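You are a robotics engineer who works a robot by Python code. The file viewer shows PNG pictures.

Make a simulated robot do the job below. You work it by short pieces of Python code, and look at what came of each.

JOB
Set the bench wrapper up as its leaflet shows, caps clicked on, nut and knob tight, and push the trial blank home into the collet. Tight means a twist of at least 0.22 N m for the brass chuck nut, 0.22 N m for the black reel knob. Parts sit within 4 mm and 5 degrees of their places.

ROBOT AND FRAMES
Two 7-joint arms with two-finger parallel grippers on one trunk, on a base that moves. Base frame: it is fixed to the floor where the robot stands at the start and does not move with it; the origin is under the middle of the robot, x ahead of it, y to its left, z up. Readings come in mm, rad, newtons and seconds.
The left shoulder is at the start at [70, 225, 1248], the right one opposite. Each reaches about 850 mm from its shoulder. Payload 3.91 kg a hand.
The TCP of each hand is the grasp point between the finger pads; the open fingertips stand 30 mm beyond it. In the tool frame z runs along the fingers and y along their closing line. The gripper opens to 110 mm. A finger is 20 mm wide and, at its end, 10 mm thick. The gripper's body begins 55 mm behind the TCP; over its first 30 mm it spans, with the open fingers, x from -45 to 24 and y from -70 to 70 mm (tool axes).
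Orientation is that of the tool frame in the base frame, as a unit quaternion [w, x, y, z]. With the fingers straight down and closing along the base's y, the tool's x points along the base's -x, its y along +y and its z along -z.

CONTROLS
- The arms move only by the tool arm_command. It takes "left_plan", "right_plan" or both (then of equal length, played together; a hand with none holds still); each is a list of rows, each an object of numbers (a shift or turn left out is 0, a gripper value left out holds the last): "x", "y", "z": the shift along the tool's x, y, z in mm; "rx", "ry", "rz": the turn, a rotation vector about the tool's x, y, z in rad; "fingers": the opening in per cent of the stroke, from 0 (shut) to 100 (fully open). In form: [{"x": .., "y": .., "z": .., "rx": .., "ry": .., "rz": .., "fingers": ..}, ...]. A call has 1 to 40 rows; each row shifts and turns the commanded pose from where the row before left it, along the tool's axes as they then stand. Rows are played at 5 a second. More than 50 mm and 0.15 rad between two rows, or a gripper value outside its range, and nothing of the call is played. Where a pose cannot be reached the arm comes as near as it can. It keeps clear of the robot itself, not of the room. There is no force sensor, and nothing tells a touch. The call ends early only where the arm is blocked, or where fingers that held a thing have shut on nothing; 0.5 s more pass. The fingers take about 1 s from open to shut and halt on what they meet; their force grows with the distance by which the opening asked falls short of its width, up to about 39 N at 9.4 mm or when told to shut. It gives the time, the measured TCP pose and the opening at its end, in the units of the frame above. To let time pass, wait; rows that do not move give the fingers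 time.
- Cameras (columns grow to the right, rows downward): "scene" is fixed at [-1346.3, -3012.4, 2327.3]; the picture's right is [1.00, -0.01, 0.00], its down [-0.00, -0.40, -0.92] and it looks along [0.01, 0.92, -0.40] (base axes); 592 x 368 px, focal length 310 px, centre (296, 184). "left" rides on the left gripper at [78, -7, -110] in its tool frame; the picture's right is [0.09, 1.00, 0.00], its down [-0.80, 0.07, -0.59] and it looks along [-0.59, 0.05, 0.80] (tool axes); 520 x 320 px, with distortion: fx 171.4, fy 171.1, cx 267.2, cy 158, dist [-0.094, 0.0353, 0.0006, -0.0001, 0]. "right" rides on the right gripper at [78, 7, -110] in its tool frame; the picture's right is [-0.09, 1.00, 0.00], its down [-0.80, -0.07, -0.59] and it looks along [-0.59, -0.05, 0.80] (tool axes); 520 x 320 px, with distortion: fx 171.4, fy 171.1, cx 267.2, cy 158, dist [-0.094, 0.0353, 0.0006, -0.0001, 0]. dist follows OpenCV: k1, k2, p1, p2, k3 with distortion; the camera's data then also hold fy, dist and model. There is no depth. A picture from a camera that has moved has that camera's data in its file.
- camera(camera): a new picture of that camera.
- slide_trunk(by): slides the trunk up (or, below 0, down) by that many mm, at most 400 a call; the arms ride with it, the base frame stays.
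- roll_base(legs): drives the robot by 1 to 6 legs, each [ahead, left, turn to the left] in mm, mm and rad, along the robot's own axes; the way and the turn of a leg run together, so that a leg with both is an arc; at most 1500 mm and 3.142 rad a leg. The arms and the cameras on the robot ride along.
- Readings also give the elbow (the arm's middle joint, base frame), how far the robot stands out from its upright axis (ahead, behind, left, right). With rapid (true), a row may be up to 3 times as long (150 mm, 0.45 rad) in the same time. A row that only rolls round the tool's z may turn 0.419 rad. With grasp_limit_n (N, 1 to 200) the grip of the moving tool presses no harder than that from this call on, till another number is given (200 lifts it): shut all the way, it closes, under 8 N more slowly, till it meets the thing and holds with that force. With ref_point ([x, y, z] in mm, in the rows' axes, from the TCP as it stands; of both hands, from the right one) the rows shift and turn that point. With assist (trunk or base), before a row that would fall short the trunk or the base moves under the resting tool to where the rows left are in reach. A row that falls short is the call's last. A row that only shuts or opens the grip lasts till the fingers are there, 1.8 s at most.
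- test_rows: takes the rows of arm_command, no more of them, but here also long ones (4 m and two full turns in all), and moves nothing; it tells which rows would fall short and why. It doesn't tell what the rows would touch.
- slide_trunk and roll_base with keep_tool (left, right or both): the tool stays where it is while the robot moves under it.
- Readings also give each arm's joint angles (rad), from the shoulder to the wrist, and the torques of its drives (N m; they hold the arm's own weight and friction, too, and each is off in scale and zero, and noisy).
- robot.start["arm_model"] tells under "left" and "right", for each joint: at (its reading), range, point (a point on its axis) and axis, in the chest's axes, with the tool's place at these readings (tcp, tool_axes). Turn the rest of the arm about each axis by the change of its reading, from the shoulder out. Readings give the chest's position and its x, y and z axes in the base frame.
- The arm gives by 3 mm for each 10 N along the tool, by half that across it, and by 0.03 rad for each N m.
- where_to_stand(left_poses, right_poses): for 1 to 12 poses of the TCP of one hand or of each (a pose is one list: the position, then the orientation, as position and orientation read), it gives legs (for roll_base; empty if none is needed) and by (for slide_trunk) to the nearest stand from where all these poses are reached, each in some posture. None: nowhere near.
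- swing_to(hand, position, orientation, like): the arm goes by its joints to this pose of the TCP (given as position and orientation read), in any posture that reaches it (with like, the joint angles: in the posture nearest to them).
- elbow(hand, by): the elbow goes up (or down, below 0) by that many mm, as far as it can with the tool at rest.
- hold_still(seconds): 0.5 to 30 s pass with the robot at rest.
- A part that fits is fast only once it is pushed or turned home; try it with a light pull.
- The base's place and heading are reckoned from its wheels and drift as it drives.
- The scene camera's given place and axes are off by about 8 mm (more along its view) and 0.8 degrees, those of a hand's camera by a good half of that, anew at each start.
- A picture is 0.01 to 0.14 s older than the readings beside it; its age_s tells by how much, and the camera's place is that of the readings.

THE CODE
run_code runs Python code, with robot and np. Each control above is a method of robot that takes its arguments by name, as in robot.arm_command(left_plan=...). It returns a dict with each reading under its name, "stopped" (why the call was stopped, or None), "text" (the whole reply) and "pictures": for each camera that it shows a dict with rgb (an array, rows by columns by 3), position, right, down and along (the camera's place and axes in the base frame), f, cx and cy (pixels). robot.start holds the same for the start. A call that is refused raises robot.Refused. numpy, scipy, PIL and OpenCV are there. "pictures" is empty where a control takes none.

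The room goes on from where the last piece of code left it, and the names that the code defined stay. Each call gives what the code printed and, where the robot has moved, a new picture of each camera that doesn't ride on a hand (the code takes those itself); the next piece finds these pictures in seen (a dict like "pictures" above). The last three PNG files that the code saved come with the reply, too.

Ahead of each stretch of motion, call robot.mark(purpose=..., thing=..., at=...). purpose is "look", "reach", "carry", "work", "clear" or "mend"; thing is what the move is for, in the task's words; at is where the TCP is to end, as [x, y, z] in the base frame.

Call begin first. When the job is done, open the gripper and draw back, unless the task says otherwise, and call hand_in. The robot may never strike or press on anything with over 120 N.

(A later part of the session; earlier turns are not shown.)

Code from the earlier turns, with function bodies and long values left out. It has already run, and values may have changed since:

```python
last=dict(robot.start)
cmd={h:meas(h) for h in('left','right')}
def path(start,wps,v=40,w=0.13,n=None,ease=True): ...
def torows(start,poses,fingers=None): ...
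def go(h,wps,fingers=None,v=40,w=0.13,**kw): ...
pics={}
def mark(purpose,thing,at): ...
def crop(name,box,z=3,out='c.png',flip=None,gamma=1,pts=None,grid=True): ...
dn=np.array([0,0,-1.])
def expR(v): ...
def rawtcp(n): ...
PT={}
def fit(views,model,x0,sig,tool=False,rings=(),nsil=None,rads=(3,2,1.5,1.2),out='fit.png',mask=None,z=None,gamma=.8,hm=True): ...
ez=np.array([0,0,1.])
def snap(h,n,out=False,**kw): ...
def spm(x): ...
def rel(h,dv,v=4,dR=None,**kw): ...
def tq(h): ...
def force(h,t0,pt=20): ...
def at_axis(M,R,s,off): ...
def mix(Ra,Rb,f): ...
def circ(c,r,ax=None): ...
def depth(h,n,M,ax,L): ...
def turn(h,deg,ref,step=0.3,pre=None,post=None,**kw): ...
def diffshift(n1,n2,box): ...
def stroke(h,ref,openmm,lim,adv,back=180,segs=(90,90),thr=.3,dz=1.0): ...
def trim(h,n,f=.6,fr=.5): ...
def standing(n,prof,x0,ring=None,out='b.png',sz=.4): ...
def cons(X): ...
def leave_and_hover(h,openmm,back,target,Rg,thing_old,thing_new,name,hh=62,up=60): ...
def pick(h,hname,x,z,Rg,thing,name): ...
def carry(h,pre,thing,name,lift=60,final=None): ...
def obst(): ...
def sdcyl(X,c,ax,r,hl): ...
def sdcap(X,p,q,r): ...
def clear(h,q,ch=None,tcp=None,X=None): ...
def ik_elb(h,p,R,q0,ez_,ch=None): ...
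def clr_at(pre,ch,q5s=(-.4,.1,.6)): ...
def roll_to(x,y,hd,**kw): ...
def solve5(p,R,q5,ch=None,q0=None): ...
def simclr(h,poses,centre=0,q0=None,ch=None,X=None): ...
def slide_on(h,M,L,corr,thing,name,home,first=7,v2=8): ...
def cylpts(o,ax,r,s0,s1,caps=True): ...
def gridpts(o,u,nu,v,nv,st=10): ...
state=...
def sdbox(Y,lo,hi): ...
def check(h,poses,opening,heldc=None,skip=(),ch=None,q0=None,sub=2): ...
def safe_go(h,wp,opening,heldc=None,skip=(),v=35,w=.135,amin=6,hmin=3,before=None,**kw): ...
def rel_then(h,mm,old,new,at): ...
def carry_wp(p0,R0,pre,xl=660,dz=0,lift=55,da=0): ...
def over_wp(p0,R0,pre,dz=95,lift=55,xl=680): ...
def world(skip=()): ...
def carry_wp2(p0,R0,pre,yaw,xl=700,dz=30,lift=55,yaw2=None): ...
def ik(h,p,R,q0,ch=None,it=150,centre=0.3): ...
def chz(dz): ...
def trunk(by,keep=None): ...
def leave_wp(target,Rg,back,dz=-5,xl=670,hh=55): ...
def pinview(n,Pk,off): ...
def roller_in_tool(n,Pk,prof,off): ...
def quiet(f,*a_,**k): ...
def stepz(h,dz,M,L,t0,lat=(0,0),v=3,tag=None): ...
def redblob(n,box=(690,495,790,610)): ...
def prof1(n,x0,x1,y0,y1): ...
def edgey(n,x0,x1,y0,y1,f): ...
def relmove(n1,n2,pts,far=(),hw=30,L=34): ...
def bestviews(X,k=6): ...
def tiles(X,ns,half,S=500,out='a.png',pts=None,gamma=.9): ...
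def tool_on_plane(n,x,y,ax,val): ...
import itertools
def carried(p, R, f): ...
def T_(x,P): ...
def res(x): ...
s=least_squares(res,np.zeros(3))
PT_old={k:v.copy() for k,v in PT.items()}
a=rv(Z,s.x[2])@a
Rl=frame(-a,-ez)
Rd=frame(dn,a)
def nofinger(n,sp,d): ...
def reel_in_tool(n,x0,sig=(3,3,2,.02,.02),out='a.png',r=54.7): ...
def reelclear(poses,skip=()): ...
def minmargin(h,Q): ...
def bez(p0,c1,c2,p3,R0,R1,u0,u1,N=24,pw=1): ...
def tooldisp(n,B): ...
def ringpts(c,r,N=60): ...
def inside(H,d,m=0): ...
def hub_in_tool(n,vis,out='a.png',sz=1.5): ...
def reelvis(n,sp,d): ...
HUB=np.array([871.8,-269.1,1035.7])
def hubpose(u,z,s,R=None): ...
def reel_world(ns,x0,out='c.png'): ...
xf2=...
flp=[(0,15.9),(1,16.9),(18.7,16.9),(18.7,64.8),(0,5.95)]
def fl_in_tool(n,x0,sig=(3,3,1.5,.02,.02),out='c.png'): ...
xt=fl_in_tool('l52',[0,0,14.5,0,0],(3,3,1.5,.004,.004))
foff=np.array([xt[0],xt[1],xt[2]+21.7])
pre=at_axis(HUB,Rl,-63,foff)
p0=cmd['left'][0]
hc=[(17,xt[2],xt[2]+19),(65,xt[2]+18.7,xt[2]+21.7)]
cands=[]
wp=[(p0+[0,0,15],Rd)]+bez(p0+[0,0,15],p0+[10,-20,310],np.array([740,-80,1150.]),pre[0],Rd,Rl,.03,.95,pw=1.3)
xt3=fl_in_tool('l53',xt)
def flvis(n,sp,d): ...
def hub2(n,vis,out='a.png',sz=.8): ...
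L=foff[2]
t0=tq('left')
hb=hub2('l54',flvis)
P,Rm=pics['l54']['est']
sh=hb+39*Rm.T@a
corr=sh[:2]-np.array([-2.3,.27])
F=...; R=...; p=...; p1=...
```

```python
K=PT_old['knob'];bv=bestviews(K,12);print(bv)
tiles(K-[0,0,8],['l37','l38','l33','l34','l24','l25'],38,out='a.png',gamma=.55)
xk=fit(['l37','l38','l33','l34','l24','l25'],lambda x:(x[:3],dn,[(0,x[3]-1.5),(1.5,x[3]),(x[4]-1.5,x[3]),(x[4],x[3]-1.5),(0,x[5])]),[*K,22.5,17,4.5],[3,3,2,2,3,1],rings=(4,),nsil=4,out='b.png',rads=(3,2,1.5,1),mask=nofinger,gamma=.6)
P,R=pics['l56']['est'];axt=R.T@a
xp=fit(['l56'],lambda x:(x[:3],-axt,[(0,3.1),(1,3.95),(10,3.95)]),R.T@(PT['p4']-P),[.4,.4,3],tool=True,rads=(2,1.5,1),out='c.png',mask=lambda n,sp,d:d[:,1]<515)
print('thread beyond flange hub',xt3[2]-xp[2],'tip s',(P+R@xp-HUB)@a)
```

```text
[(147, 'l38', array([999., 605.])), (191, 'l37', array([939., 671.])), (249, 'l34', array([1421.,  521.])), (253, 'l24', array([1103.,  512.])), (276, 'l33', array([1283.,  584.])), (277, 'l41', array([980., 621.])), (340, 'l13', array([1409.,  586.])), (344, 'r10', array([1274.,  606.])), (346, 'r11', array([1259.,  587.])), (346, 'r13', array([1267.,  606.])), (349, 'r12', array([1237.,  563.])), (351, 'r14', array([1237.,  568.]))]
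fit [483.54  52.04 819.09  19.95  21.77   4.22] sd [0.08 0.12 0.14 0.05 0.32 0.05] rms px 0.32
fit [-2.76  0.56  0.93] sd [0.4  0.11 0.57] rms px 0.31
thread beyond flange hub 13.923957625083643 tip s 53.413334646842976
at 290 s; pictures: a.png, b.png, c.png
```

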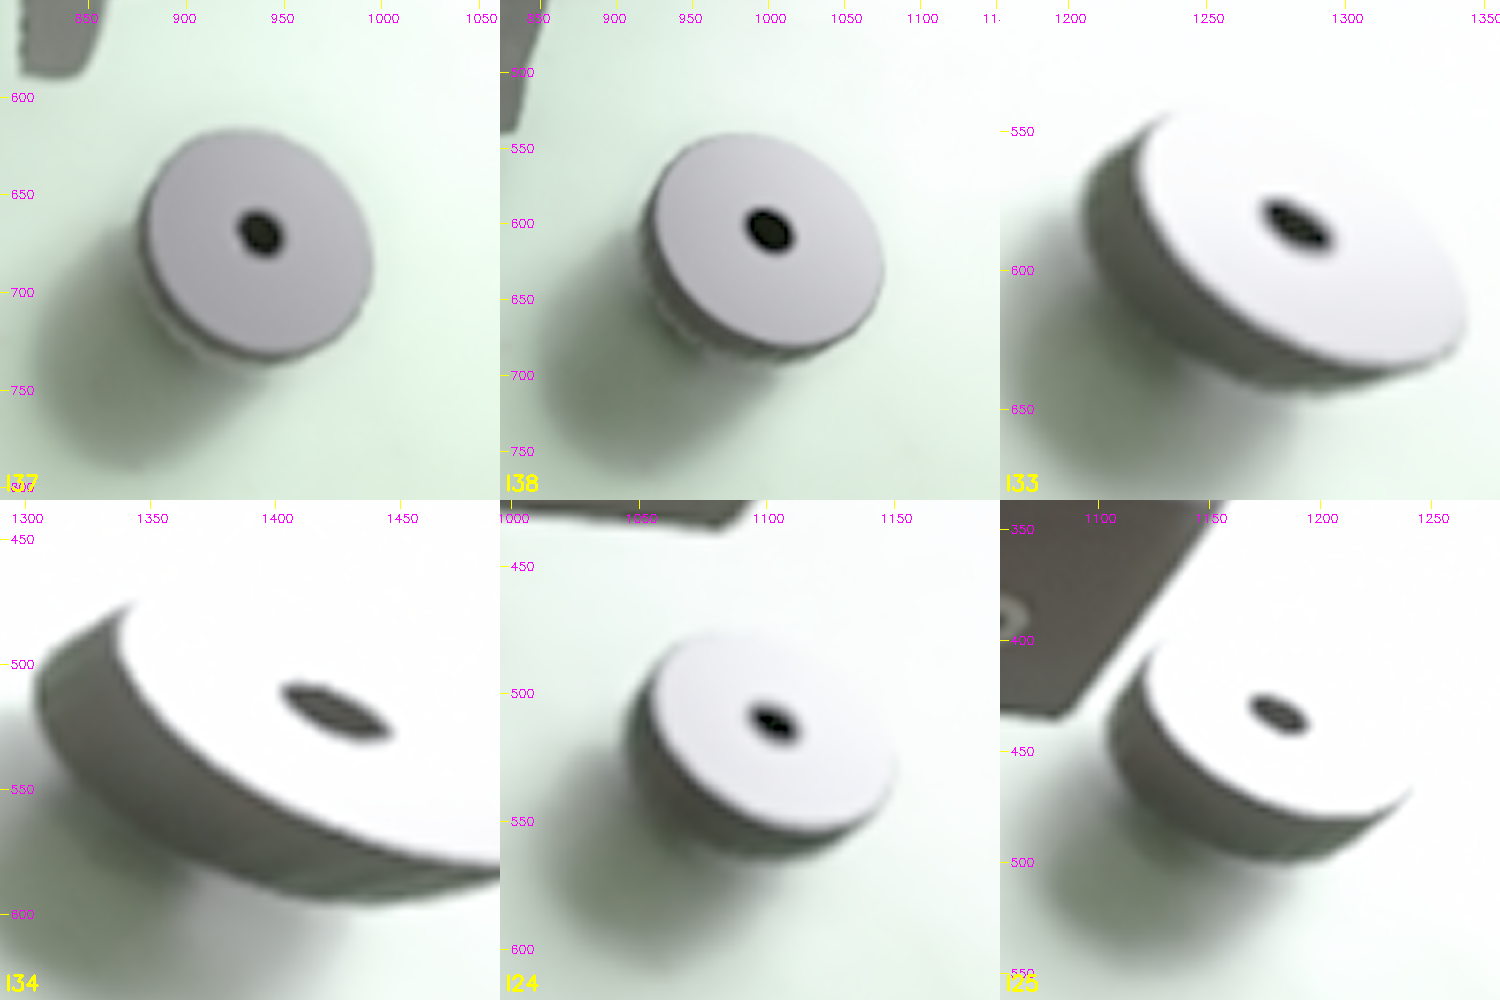

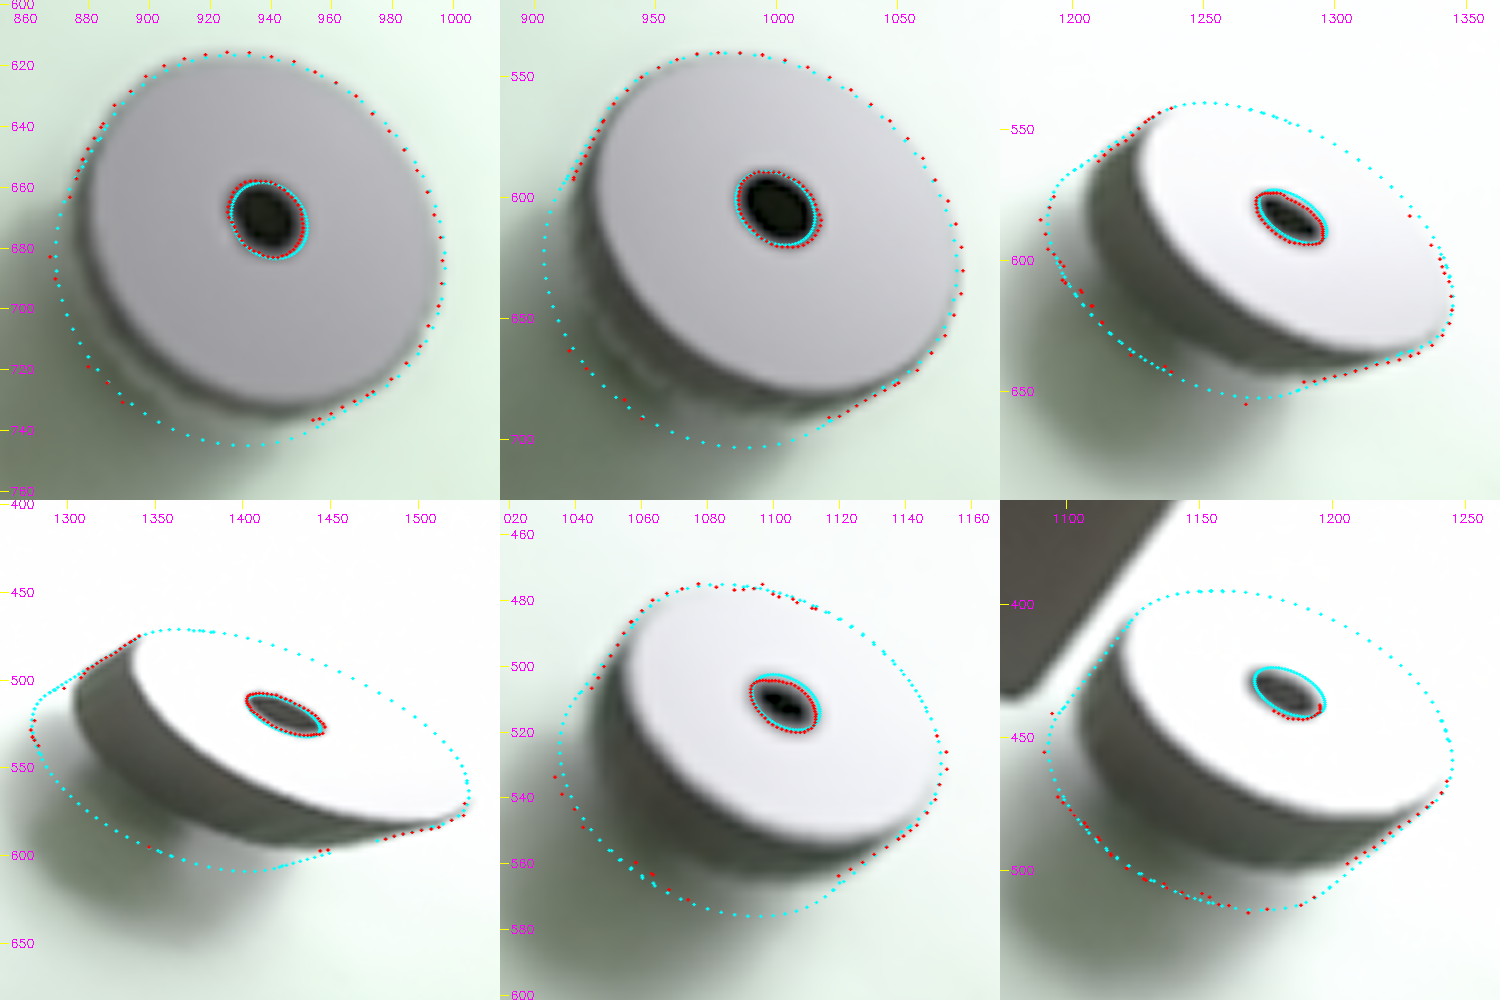

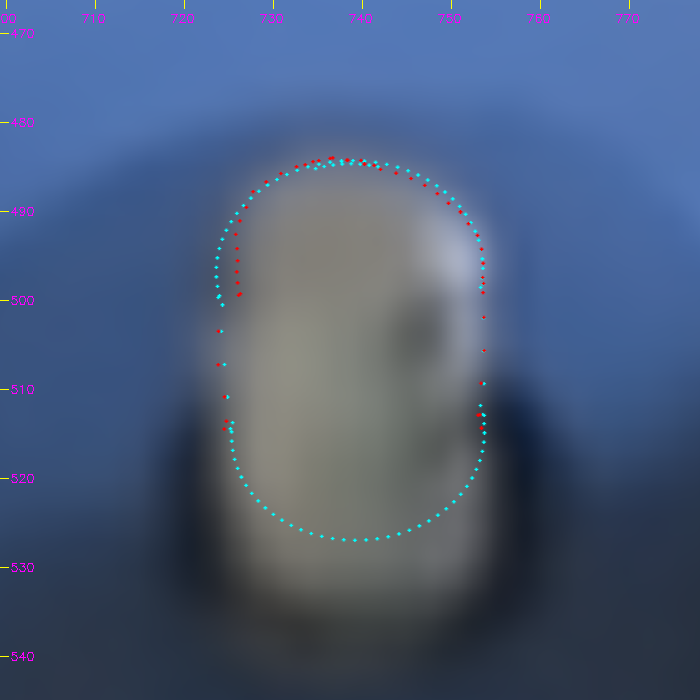

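```python
print(last['left joints allow a turn about the tool\'s z of'] if "left joints allow a turn about the tool's z of" in last else [k for k in last])
xk=fit(['l37','l38','l33','l34','l24','l25'],lambda x:(x[:3],dn,[(0,x[3]-.7),(.7,x[3]),(x[4]-.7,x[3]),(x[4],x[3]-.7),(0,x[5])]),[*xk[:3],20,12,4.3],[3,3,2,2,3,1],rings=(4,),nsil=4,out=None,rads=(2,1.5,1),mask=nofinger)
PT['knob']=T_(s.x,xk[:3]);state['flange']='on'
def rz(R,deg):return R@expR([0,0,np.radians(deg)])
Rk=rz(Rd,-60);tgt=np.r_[PT['knob'][:2],833.];hov=tgt+[0,0,45]
p,R=cmd['left'];w1=p+38*a
cands=[]
for x2,y2,z2,dx1,dy1,dz1,u1,pw in itertools.product((760,),(-120,-170),(1040,1080),(30,80),(-20,),(60,110),(.95,),(1,1.4)):
    wp=bez(hov,hov+[dx1,dy1,dz1],np.array([x2,y2,z2],float),w1,Rk,Rl,.02,u1,pw=pw)[::-1]+[(hov,Rk)]
    poses=path(cmd['left'],wp,36,.12);Q=simclr('left',poses)[1]
    cands.append((round(minmargin('left',Q),2),round(Q[:,2].max(),2),(x2,y2,z2,dx1,dy1,dz1,u1,pw),Q[-1],len(poses),quiet(check,'left',poses[2:-2],62,skip=('reel','p4','disc','post','flange'),sub=1),wp))
cands.sort(key=lambda t:-min(min(t[5]),35)-100*t[0])
for c_ in cands[:10]:print(c_[:6])
print(robot.test_rows(left_plan=[{'z':-30}]+[{'rz':-.4}]*6)['text']);print(robot.test_rows(left_plan=[{'z':-30}]+[{'rz':.3}]*2)['text'])
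```

```text
[5.061, -2.793]
fit [483.64  51.93 819.12  19.86  12.59   4.2 ] sd [0.07 0.11 0.14 0.05 0.17 0.05] rms px 0.32
(np.float64(0.0), np.float64(-0.8), (760, -120, 1040, 30, -20, 110, 0.95, 1), array([ 1.12,  0.43, -1.77,  2.15, -1.47, -0.55,  2.99]), 18, (np.float64(66.0), 39.2))
(np.float64(0.0), np.float64(-0.79), (760, -120, 1040, 80, -20, 110, 0.95, 1), array([ 1.12,  0.43, -1.77,  2.15, -1.47, -0.55,  2.99]), 18, (np.float64(66.0), 37.7))
(np.float64(0.0), np.float64(-0.79), (760, -120, 1080, 30, -20, 60, 0.95, 1), array([ 1.12,  0.43, -1.77,  2.15, -1.47, -0.55,  2.99]), 18, (np.float64(72.0), 46.6))
(np.float64(0.0), np.float64(-0.78), (760, -120, 1080, 30, -20, 110, 0.95, 1), array([ 1.12,  0.43, -1.78,  2.15, -1.46, -0.55,  2.99]), 18, (np.float64(73.0), 54.5))
(np.float64(0.0), np.float64(-0.79), (760, -120, 1080, 80, -20, 60, 0.95, 1), array([ 1.12,  0.43, -1.77,  2.15, -1.47, -0.55,  2.99]), 18, (np.float64(73.0), 44.4))
(np.float64(0.0), np.float64(-0.78), (760, -120, 1080, 80, -20, 110, 0.95, 1), array([ 1.12,  0.43, -1.77,  2.15, -1.47, -0.55,  2.99]), 18, (np.float64(74.0), 53.6))
(np.float64(0.0), np.float64(-0.83), (760, -170, 1040, 30, -20, 60, 0.95, 1), array([ 1.12,  0.43, -1.77,  2.15, -1.47, -0.55,  2.99]), 18, (np.float64(70.0), 45.2))
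(np.float64(0.0), np.float64(-0.82), (760, -170, 1040, 30, -20, 110, 0.95, 1), array([ 1.12,  0.43, -1.77,  2.15, -1.47, -0.55,  2.99]), 18, (np.float64(71.0), 51.2))
(np.float64(0.0), np.float64(-0.83), (760, -170, 1040, 80, -20, 60, 0.95, 1), array([ 1.12,  0.43, -1.77,  2.15, -1.47, -0.55,  2.99]), 18, (np.float64(70.0), 43.5))
(np.float64(0.0), np.float64(-0.82), (760, -170, 1040, 80, -20, 110, 0.95, 1), array([ 1.12,  0.43, -1.77,  2.15, -1.47, -0.55,  2.99]), 18, (np.float64(72.0), 49.7))
every row is in reach
every row is in reach
at 290 s; pictures: scene
```

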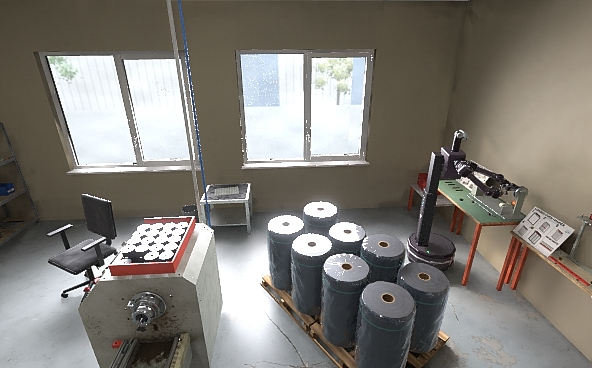

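```python
R0k=rz(Rl,-125)
for roll in(-20,0,25):
    Rk=rz(Rd,roll)
    wp=bez(hov,hov+[30,-20,70],np.array([760,-150,1050.]),w1,Rk,Rl,.02,.95)[::-1]+[(hov,Rk)]
    poses=path(cmd['left'],wp,36,.12);Q=simclr('left',poses+[(tgt,Rk)],.02)[1]
    pre=at_axis(HUB,R0k,-61,[0,0,33.5])
    wp2=bez(tgt,tgt+[20,-10,130],np.array([760,-130,1050.]),pre[0],Rk,R0k,.05,.95)
    poses2=path((tgt,Rk),wp2,34,.13);Q2=simclr('left',poses2,.02,Q[-1])[1]
    print(roll,len(poses),len(poses2),robot.test_rows(left_plan=torows(cmd['left'],poses+[(tgt,Rk)]))['text']);print(Q[::4],Q[-1]);print(Q2[::4],Q2[-1]);check('left',poses2,40,[(20,14,26.5)],skip=('knob',),q0=Q[-1])
```

```text
-20 17 20 every row is in reach
[[ 1.    0.08 -1.03  0.68 -0.56  0.69  0.56]
 [ 0.72  0.47 -0.89  1.54 -0.7   0.06  0.79]
 [ 0.64  0.7  -0.94  2.03 -0.93 -0.36  1.15]
 [ 0.69  0.7  -1.13  2.24 -1.35 -0.67  1.68]
 [ 1.14  0.43 -1.79  2.15 -1.45 -0.55  2.3 ]] [ 1.07  0.44 -1.85  2.03 -1.32 -0.63  2.15]
[[ 1.11  0.43 -1.84  2.06 -1.36 -0.59  2.2 ]
 [ 1.17  0.69 -1.59  2.08 -1.19 -0.13  2.18]
 [ 1.14  0.72 -1.42  1.82 -1.04  0.26  2.28]
 [ 1.05  0.58 -1.26  1.47 -0.87  0.5   2.46]
 [ 0.94  0.35 -1.06  1.1  -0.69  0.6   2.66]] [ 0.96  0.16 -0.98  0.77 -0.61  0.67  2.73]
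  check: arm 51.0 @ 39 52.0 @ 39 of 40 {'finger': (17.3, 'p4', 38), 'body': (36.3, 'wall', 39), 'cam': (104.1, 'head', 17), 'held0': (12.5, 'p4', 39)} q end [ 0.96  0.16 -0.97  0.77 -0.62  0.67  2.71] margin 0.12
0 17 21 every row is in reach
[[ 1.    0.08 -1.03  0.67 -0.56  0.7   0.56]
 [ 0.76  0.48 -0.93  1.51 -0.73  0.13  0.74]
 [ 0.72  0.7  -0.99  1.98 -0.95 -0.26  1.01]
 [ 0.76  0.72 -1.19  2.23 -1.31 -0.57  1.41]
 [ 1.14  0.43 -1.79  2.15 -1.45 -0.55  1.95]] [ 1.07  0.44 -1.86  2.03 -1.32 -0.63  1.8 ]
[[ 1.11  0.43 -1.84  2.06 -1.36 -0.59  1.85]
 [ 1.17  0.66 -1.6   2.04 -1.23 -0.09  1.88]
 [ 1.16  0.68 -1.43  1.78 -1.11  0.32  2.01]
 [ 1.08  0.56 -1.28  1.43 -0.98  0.57  2.24]
 [ 0.97  0.37 -1.08  1.1  -0.81  0.64  2.51]
 [ 0.95  0.14 -0.92  0.75 -0.67  0.65  2.66]] [ 0.95  0.14 -0.92  0.75 -0.67  0.65  2.66]
  check: arm 53.0 @ 41 53.0 @ 41 of 42 {'finger': (17.3, 'p4', 40), 'body': (36.3, 'wall', 41), 'cam': (90.6, 'head', 18), 'held0': (12.5, 'p4', 41)} q end [ 0.95  0.13 -0.89  0.73 -0.71  0.64  2.62] margin 0.12
25 17 24 every row is in reach
[[ 1.    0.08 -1.03  0.68 -0.56  0.69  0.56]
 [ 0.82  0.47 -0.98  1.45 -0.75  0.22  0.66]
 [ 0.81  0.71 -1.06  1.93 -0.97 -0.12  0.83]
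 [ 0.85  0.74 -1.27  2.2  -1.27 -0.45  1.08]
 [ 1.14  0.43 -1.79  2.15 -1.45 -0.55  1.51]] [ 1.07  0.44 -1.86  2.03 -1.32 -0.63  1.37]
[[ 1.11  0.43 -1.84  2.06 -1.36 -0.59  1.42]
 [ 1.18  0.6  -1.63  2.01 -1.29 -0.08  1.49]
 [ 1.2   0.62 -1.49  1.76 -1.22  0.33  1.63]
 [ 1.15  0.54 -1.37  1.43 -1.14  0.63  1.84]
 [ 1.06  0.41 -1.2   1.13 -1.01  0.75  2.15]
 [ 0.93  0.25 -0.95  0.93 -0.84  0.66  2.46]] [ 0.94  0.12 -0.85  0.71 -0.75  0.62  2.58]
  check: arm 54.0 @ 47 53.0 @ 47 of 48 {'finger': (17.3, 'p4', 46), 'body': (36.3, 'wall', 47), 'cam': (61.8, 'head', 21), 'held0': (12.5, 'p4', 47)} q end [ 0.94  0.09 -0.77  0.67 -0.83  0.59  2.5 ] margin 0.12
at 290 s; pictures: scene
```

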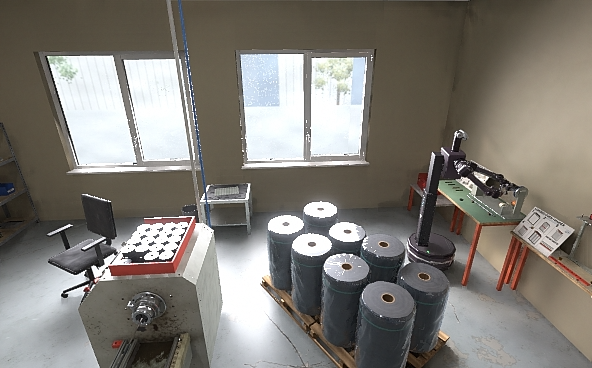

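```python
Rk=rz(Rd,-20)
wp=bez(hov,hov+[30,-20,70],np.array([760,-150,1050.]),w1,Rk,Rl,.02,.95)[::-1]+[(hov,Rk)]
ok=safe_go('left',wp,62,skip=('reel','flange'),v=36,w=.12,before=rel_then('left',62,'blue flange','black reel knob',tgt))
snap('left','l57',out=True);snap('right','r50');crop('r50',(420,660,700,940),3.5,'b.png',gamma=.7)
knp=[(0,19.2),(.7,19.9),(11.9,19.9),(12.6,19.2),(0,4.2)]
xk2=fit(['l57'],lambda x:(x[:3],dn,knp),PT['knob'],[3,3,.5],rings=(4,),nsil=4,out='c.png',rads=(3,2,1.5,1),mask=nofinger)
```

```text
check: arm 52.0 @ 0 52.0 @ 0 of 34 {'finger': (12.6, 'disc', 0), 'body': (49.2, 'wall', 1), 'cam': (42.6, 'head', 12)} q end [ 1.12  0.43 -1.77  2.15 -1.47 -0.55  2.3 ] margin 0.02
left pos [ 867.3 -217.5 1035.3] err [-0.4   1.35  1.08] rot err deg [ 0.12 -0.11  0.12] open 61.8 stopped None t 291.4
   q [ 1.01  0.04 -1.03  0.64 -0.55  0.69  0.56] tq [20.94 -2.67  5.25  5.69  1.22  0.71  0.05]
left pos [484.1  50.6 877.8] err [-0.17  1.38 -0.2 ] rot err deg [ 0.1  -0.06  0.05] open 61.8 stopped None t 295.9
   q [ 1.15  0.43 -1.81  2.15 -1.44 -0.55  2.31] tq [11.06 -0.12  6.21  3.34  0.1   0.06 -0.02]
l57 tcp [484.    50.58 877.91] off [-0.27  1.36 -0.09] [ 0.1  -0.08  0.03]
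r50 tcp [ 546.09 -367.39 1124.34] off [-0.31  2.01 -0.06] [0.01 0.14 0.07]
fit [484.73  50.03 818.07] sd [0.2  0.32 0.81] rms px 0.33
at 296 s; pictures: scene, l57.png, b.png, c.png
```

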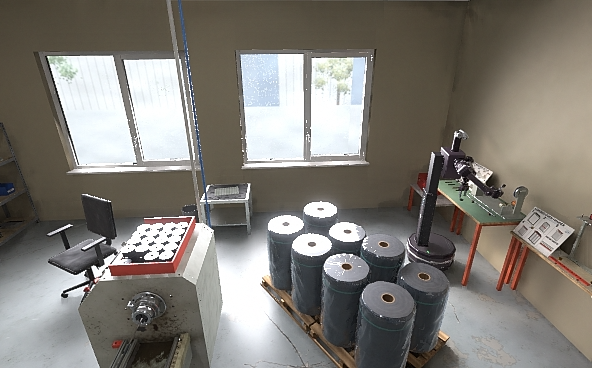

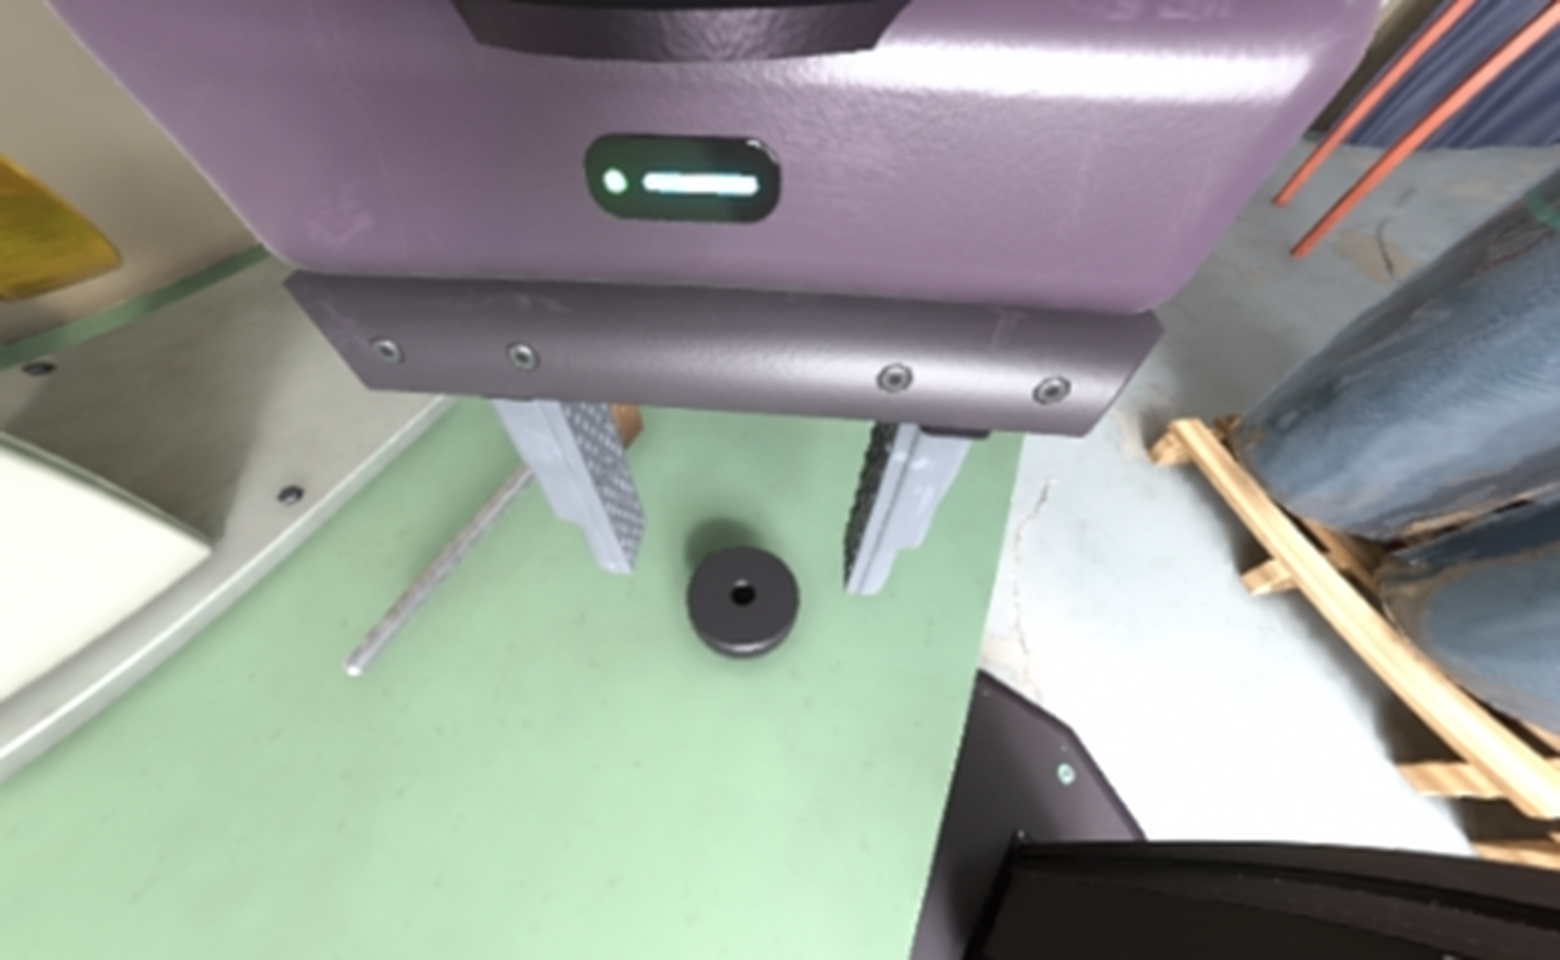

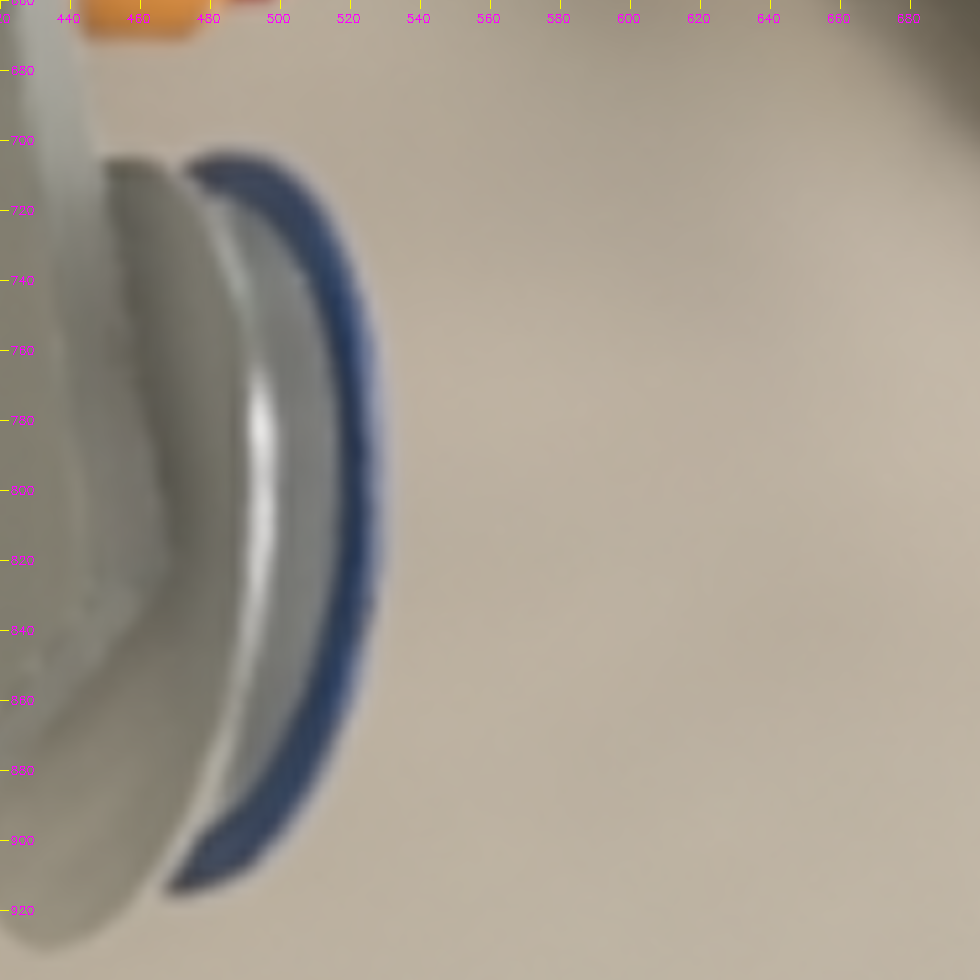

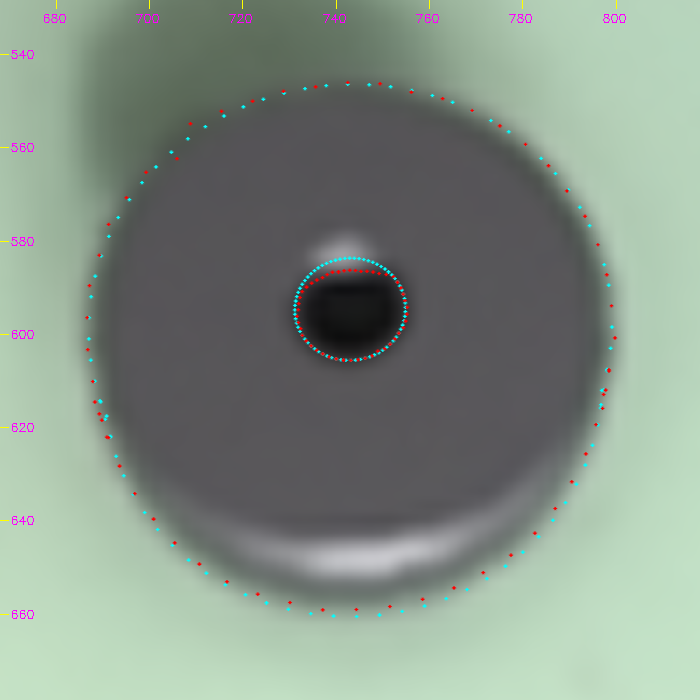

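```python
pick('left','l57',xk2-[0,.5,0],833.0,Rk,'black reel knob','l58')
P,R=rawtcp('l58')
def kn_in_tool(n,x0,sig=(3,1,.6,.005,.005),out='c.png',ring=False):
    return fit([n],lambda x:(x[:3],[x[3],x[4],1],knp),x0,sig,tool=True,rings=(4,) if ring else (),nsil=4,out=out,rads=(2.5,2,1.5,1),mask=nofinger)
xt=kn_in_tool('l58',[0,.3,P[2]-819.1,0,0]);print('lead by table',P[2]-799.4)
if 38<last['left_opening']<41.5 and abs(xt[0])<3.5:
    state['knob']='held';koff=np.array([xt[0],xt[1],xt[2]+19.7]);L=koff[2]
    pre=at_axis(HUB,R0k,-61,koff);mark('carry','black reel knob',at_axis(HUB,R0k,-48,koff)[0]);p0=cmd['left'][0]
    wp=bez(p0,p0+[20,-10,130],np.array([760,-130,1050.]),pre[0],Rk,R0k,.05,.95)
    ok=safe_go('left',wp,40,heldc=[(20,xt[2],xt[2]+12.6),(12,xt[2],L)],v=34,w=.13)
    snap('left','l59',out=True);xt3=kn_in_tool('l59',xt);print(xt3-xt)
    def knvis(n,sp,d):
        c=xt3[:3];return ~inside(tooldisp(n,np.vstack([ringpts(c,20),ringpts(c+[0,0,12.6],20),ringpts(c+[0,0,19.7],13)])),d,-5)&nofinger(n,sp,d)
    def flange_ref(n,out='a.png',sz=1):
        P,R=pics[n]['est'];c=R.T@(HUB+39.7*a-P);axt=R.T@a
        x=fit([n],lambda x:(x[:3],-axt,flp),c,[3,3,sz],tool=True,rings=(3,),nsil=3,rads=(2.5,2,1.5,1),out=out,mask=knvis);tip=x+14.5*axt+R.T@(.3*ez)
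        print('expected',c,'HUB',P+R@x-39.7*a,'tip in tool',tip);return x,tip
    fx,tip=flange_ref('l59');print('knob',xt3[:3],L)
```

```text
left pos [484.4  50.  832.7] err [-0.33  0.47 -0.3 ] rot err deg [ 0.1  -0.06 -0.05] open 61.8 stopped None t 297.0
   q [ 1.19  0.4  -1.98  2.05 -1.22 -0.57  2.19] tq [11.59  0.02  6.1   3.93  0.09  0.    0.03]
left pos [484.3  49.7 832.8] err [-0.43  0.17 -0.2 ] rot err deg [-0.19  0.13  0.05] open 38.1 stopped None t 298.3
   q [ 1.18  0.4  -1.98  2.05 -1.21 -0.57  2.19] tq [11.7  -0.85  6.08  3.74 -0.12  0.03  0.09]
l58 tcp [484.88  49.85 832.49] off [ 0.15  0.32 -0.51] [-0.19  0.1   0.04]
fit [-0.61  0.45 14.03  0.    0.  ] sd [0.37 0.23 0.7  0.   0.  ] rms px 0.14
lead by table 33.08727958102793
  check: arm 49.0 @ 39 52.0 @ 39 of 40 {'finger': (5.2, 'knob', 39), 'body': (36.3, 'wall', 39), 'cam': (104.0, 'head', 17), 'held0': (8.6, 'knob', 39), 'held1': (1.5, 'knob', 39)} q end [ 0.98  0.18 -1.07  0.78 -0.5   0.71  2.82] margin 0.22
NOT MOVED every row is in reach
l59 tcp [484.88  49.85 832.49] off [ 0.15  0.32 -0.51] [-0.19  0.1   0.04]
fit [-0.72  0.44 14.27  0.    0.  ] sd [0.3  0.22 0.55 0.   0.  ] rms px 0.14
[-0.11 -0.01  0.24 -0.    0.  ]
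numpy/_core/fromnumeric.py:3860: RuntimeWarning: Mean of empty slice.
  return _methods._mean(a, axis=axis, dtype=dtype,
numpy/_core/_methods.py:144: RuntimeWarning: invalid value encountered in scalar divide
  ret = ret.dtype.type(ret / rcount)
fit [-408.96  242.58 -202.98] sd [3. 3. 1.] rms px nan
expected [-408.96  242.58 -202.98] HUB [ 871.8 -269.1 1035.7] tip in tool [-395.34  247.55 -203.33]
knob [-0.72  0.44 14.27] 33.7305987570013
at 298 s; pictures: scene, l59.png, c.png, a.png
```

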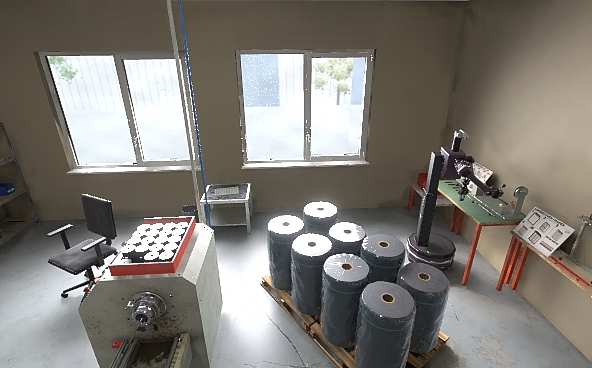

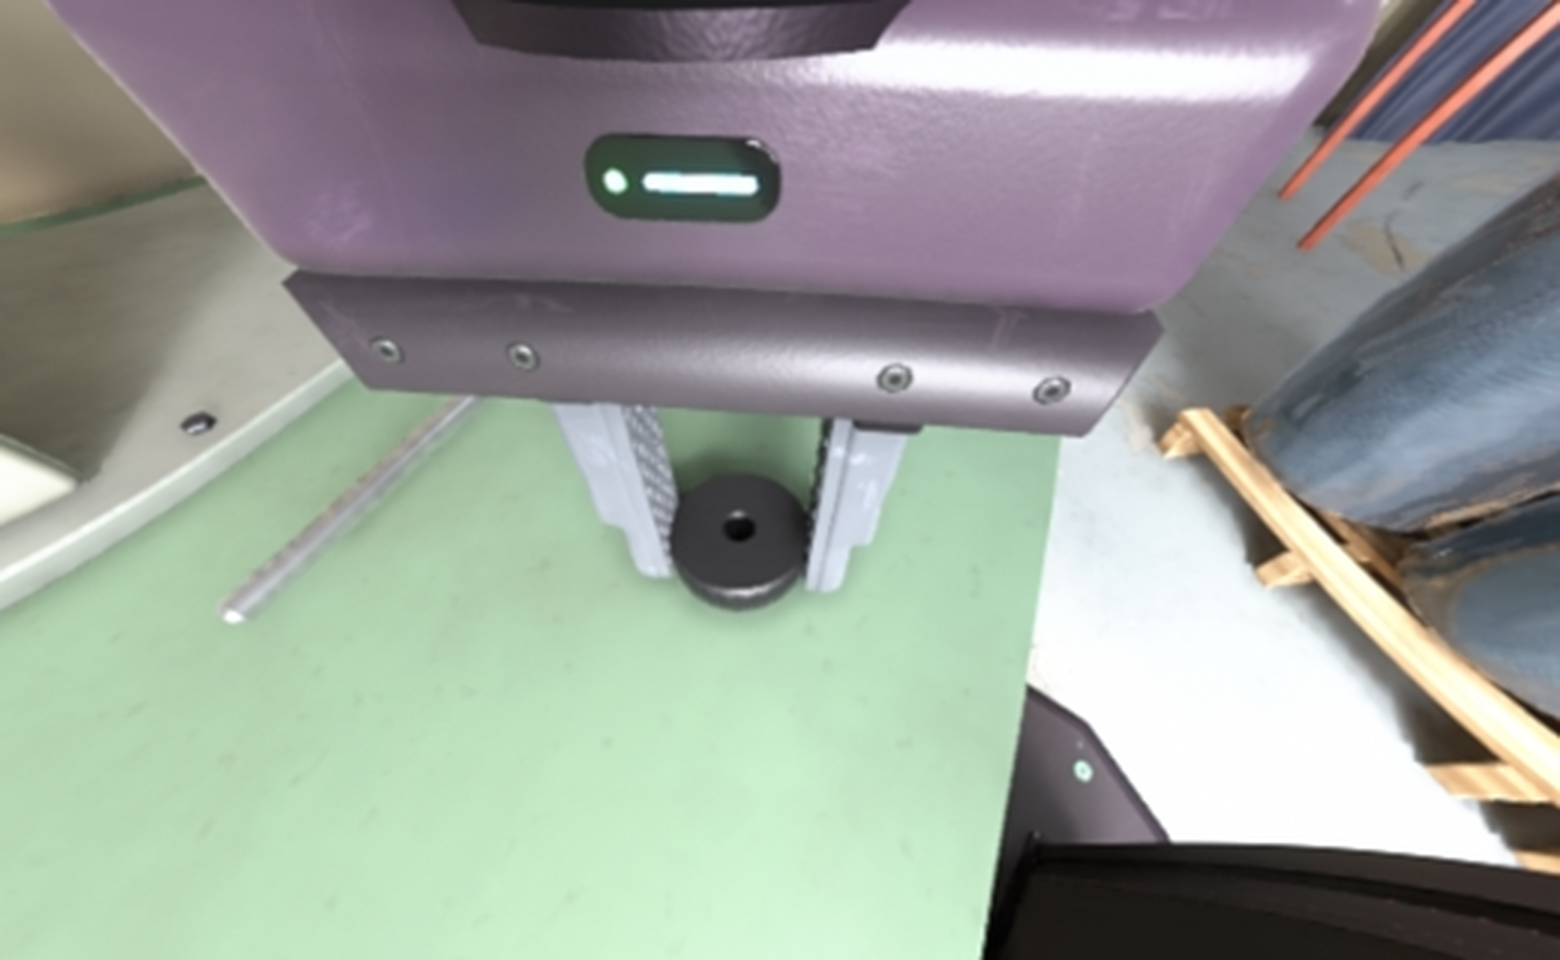

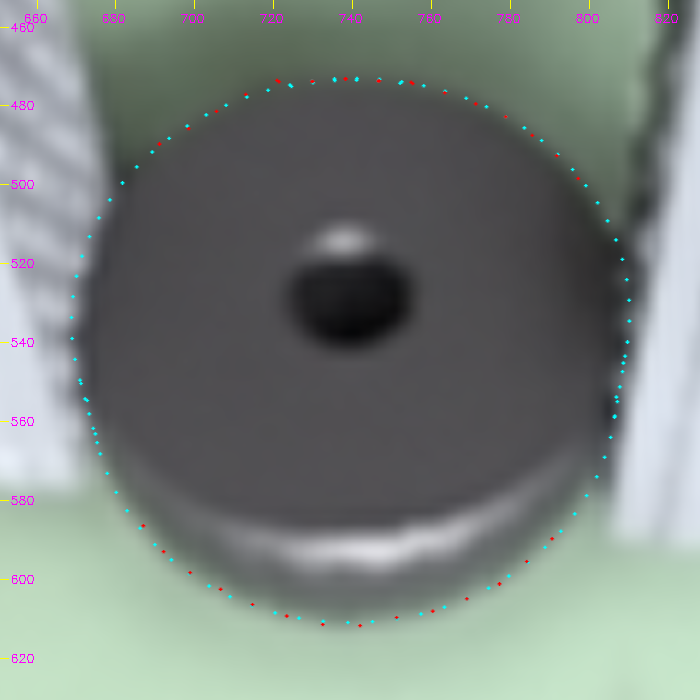

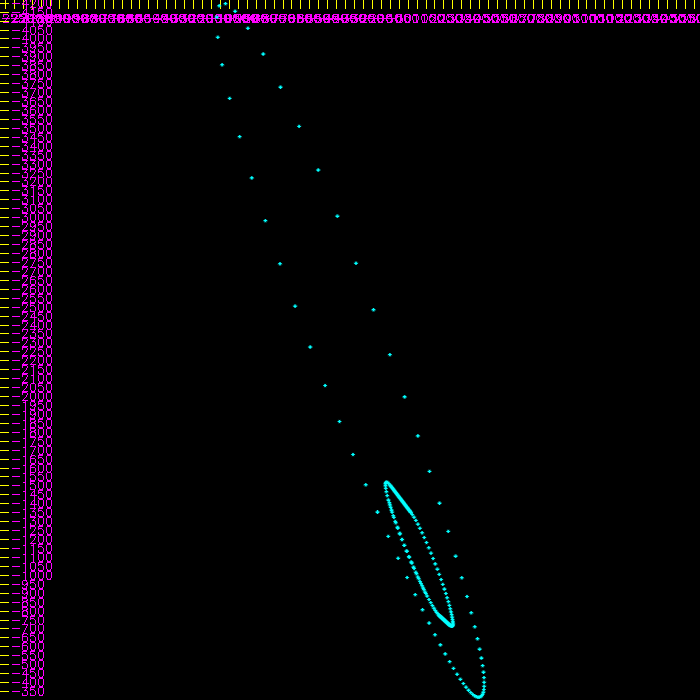

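```python
ok=safe_go('left',wp,40,heldc=[(20,xt[2],xt[2]+12.6),(12,xt[2],L)],skip=('knob',),v=34,w=.13)
if ok:
    snap('left','l60',out=True);xt3=kn_in_tool('l60',xt);print(xt3-xt)
    fx,tip=flange_ref('l60');print('knob',xt3[:3],L)
```

```text
check: arm 49.0 @ 39 52.0 @ 39 of 40 {'finger': (17.6, 'p4', 39), 'body': (36.3, 'wall', 39), 'cam': (104.0, 'head', 17), 'held0': (12.6, 'p4', 39), 'held1': (5.5, 'p4', 39)} q end [ 0.98  0.18 -1.07  0.78 -0.5   0.71  2.82] margin 0.22
left pos [ 866.5 -171.4 1032.8] err [ 0.24  3.13 -3.62] rot err deg [-0.18 -0.26  0.25] open 38.1 stopped None t 302.9
   q [ 0.93  0.16 -0.93  0.79 -0.65  0.65  2.67] tq [20.7  -1.37  5.69  5.77  1.12  0.94  0.1 ]
l60 tcp [ 866.28 -171.66 1032.78] off [ 0.02  2.87 -3.64] [-0.18 -0.22  0.26]
fit [-1.1   0.39 14.97  0.    0.  ] sd [0.36 0.26 0.61 0.01 0.  ] rms px 0.22
[-0.49 -0.06  0.94  0.   -0.  ]
fit [ 0.29 -1.42 57.33] sd [0.17 0.13 0.42] rms px 0.22
expected [ 1.73 -2.12 57.91] HUB [ 872.55 -268.48 1034.3 ] tip in tool [ 0.43 -1.74 42.83]
knob [-1.1   0.39 14.97] 33.7305987570013
at 303 s; pictures: scene, l60.png, c.png, a.png
```

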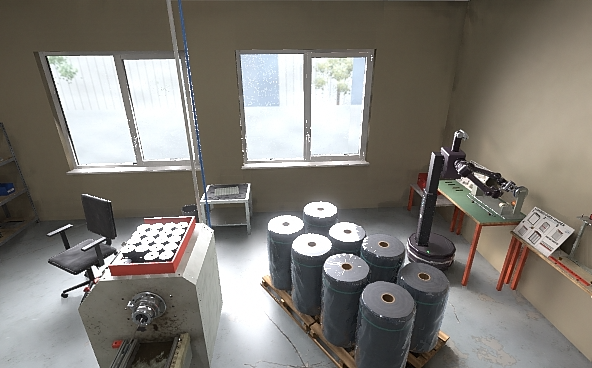

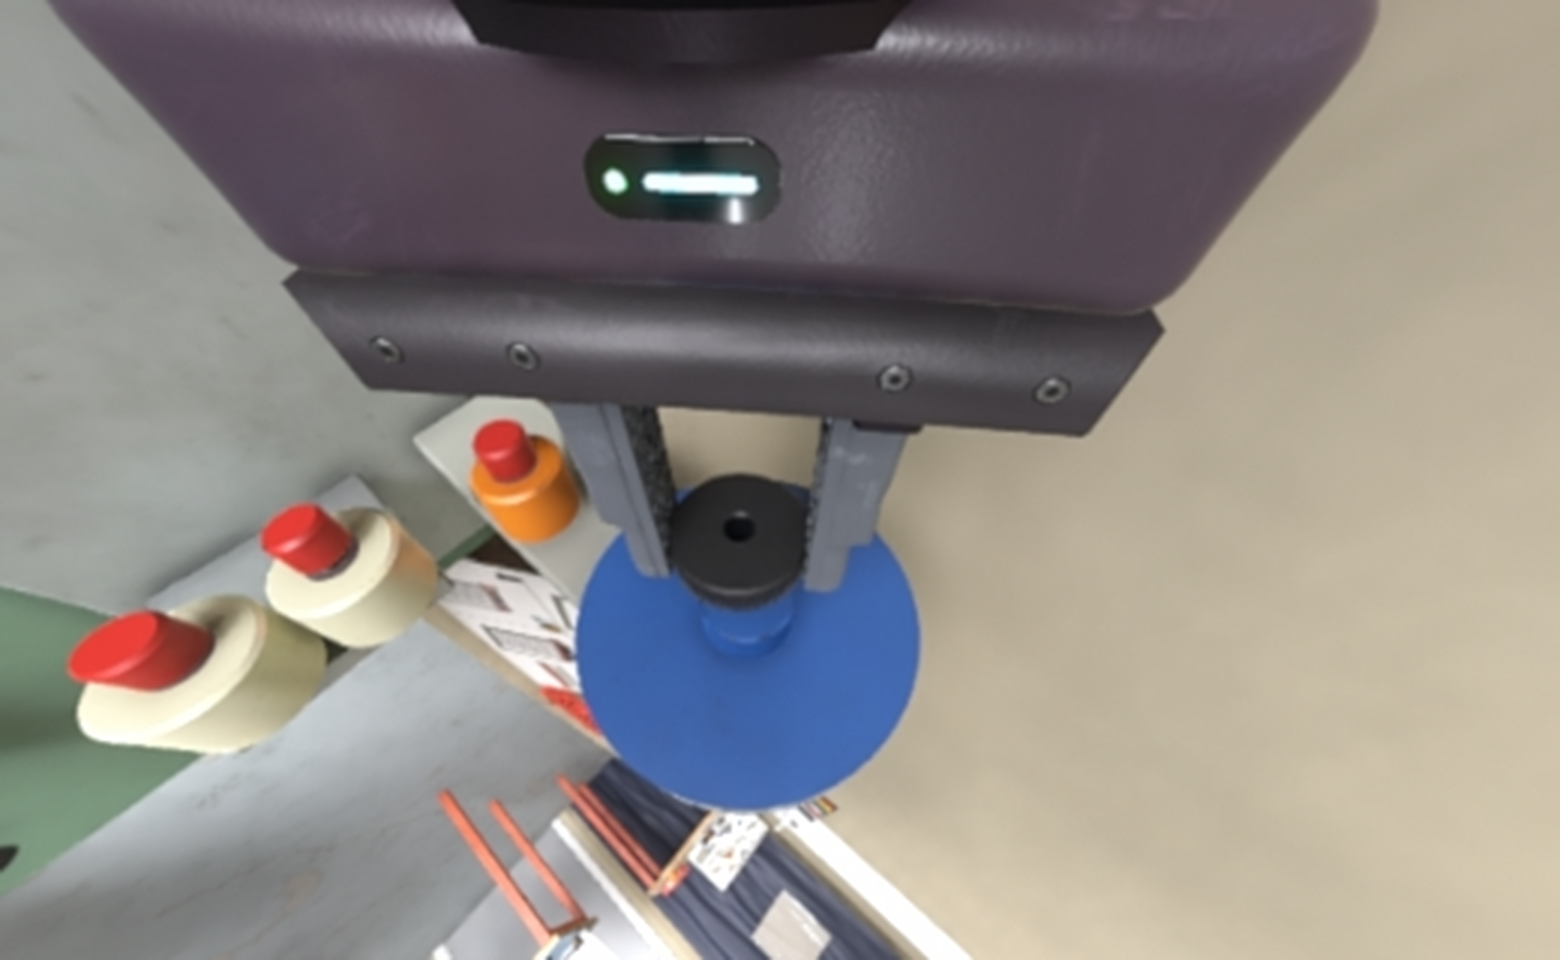

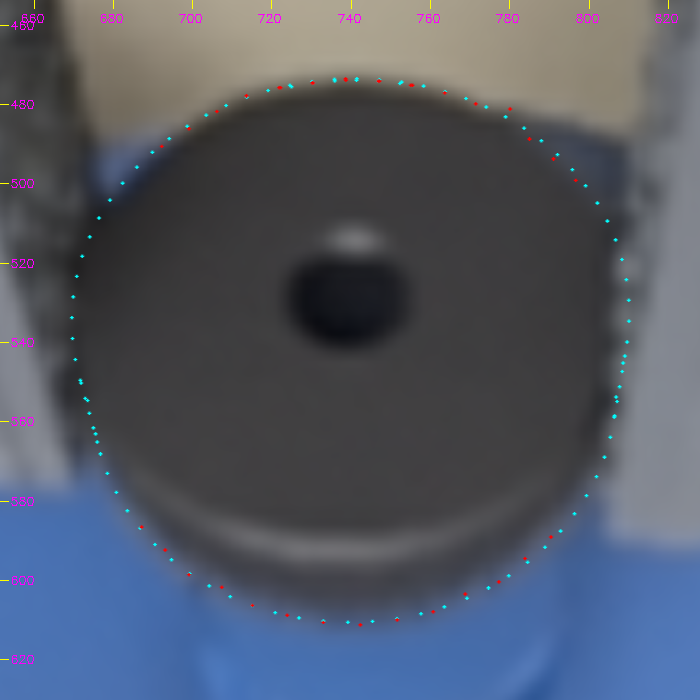

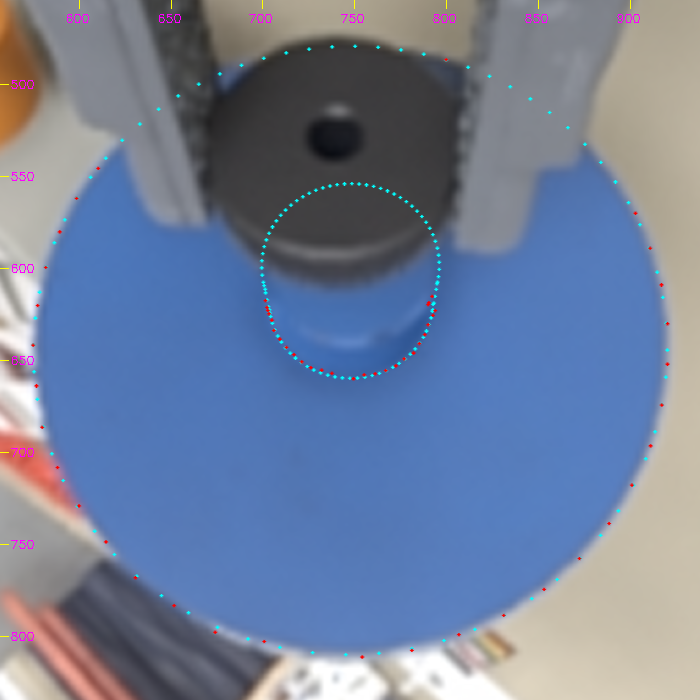

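```python
koff=np.array([-.8,.42,34.0]);L=34.0
p,R=cmd['left'];corr=tip[:2]-koff[:2]
go('left',[(p+R@np.r_[.55*corr,6.],R)],v=3)
snap('left','l61');fx,tip=flange_ref('l61');corr=tip[:2]-koff[:2];print('corr',corr,'gap',tip[2]-L)
```

```text
left pos [ 866.4 -178.3 1036.4] err [-0.32  2.21 -1.38] rot err deg [-0.05 -0.18  0.12] open 38.1 stopped None t 304.7
   q [ 0.94  0.15 -0.92  0.79 -0.65  0.63  2.67] tq [20.93 -2.05  5.57  5.63  0.93  1.06  0.05]
l61 tcp [ 866.03 -178.26 1036.9 ] off [-0.69  2.25 -0.88] [-0.09 -0.2   0.21]
fit [-2.46  1.84 51.25] sd [0.14 0.12 0.33] rms px 0.16
expected [-1.13  0.78 51.32] HUB [ 872.29 -269.01 1034.07] tip in tool [-2.32  1.54 36.75]
corr [-1.52  1.12] gap 2.7520516898277236
at 305 s; pictures: scene, a.png
```

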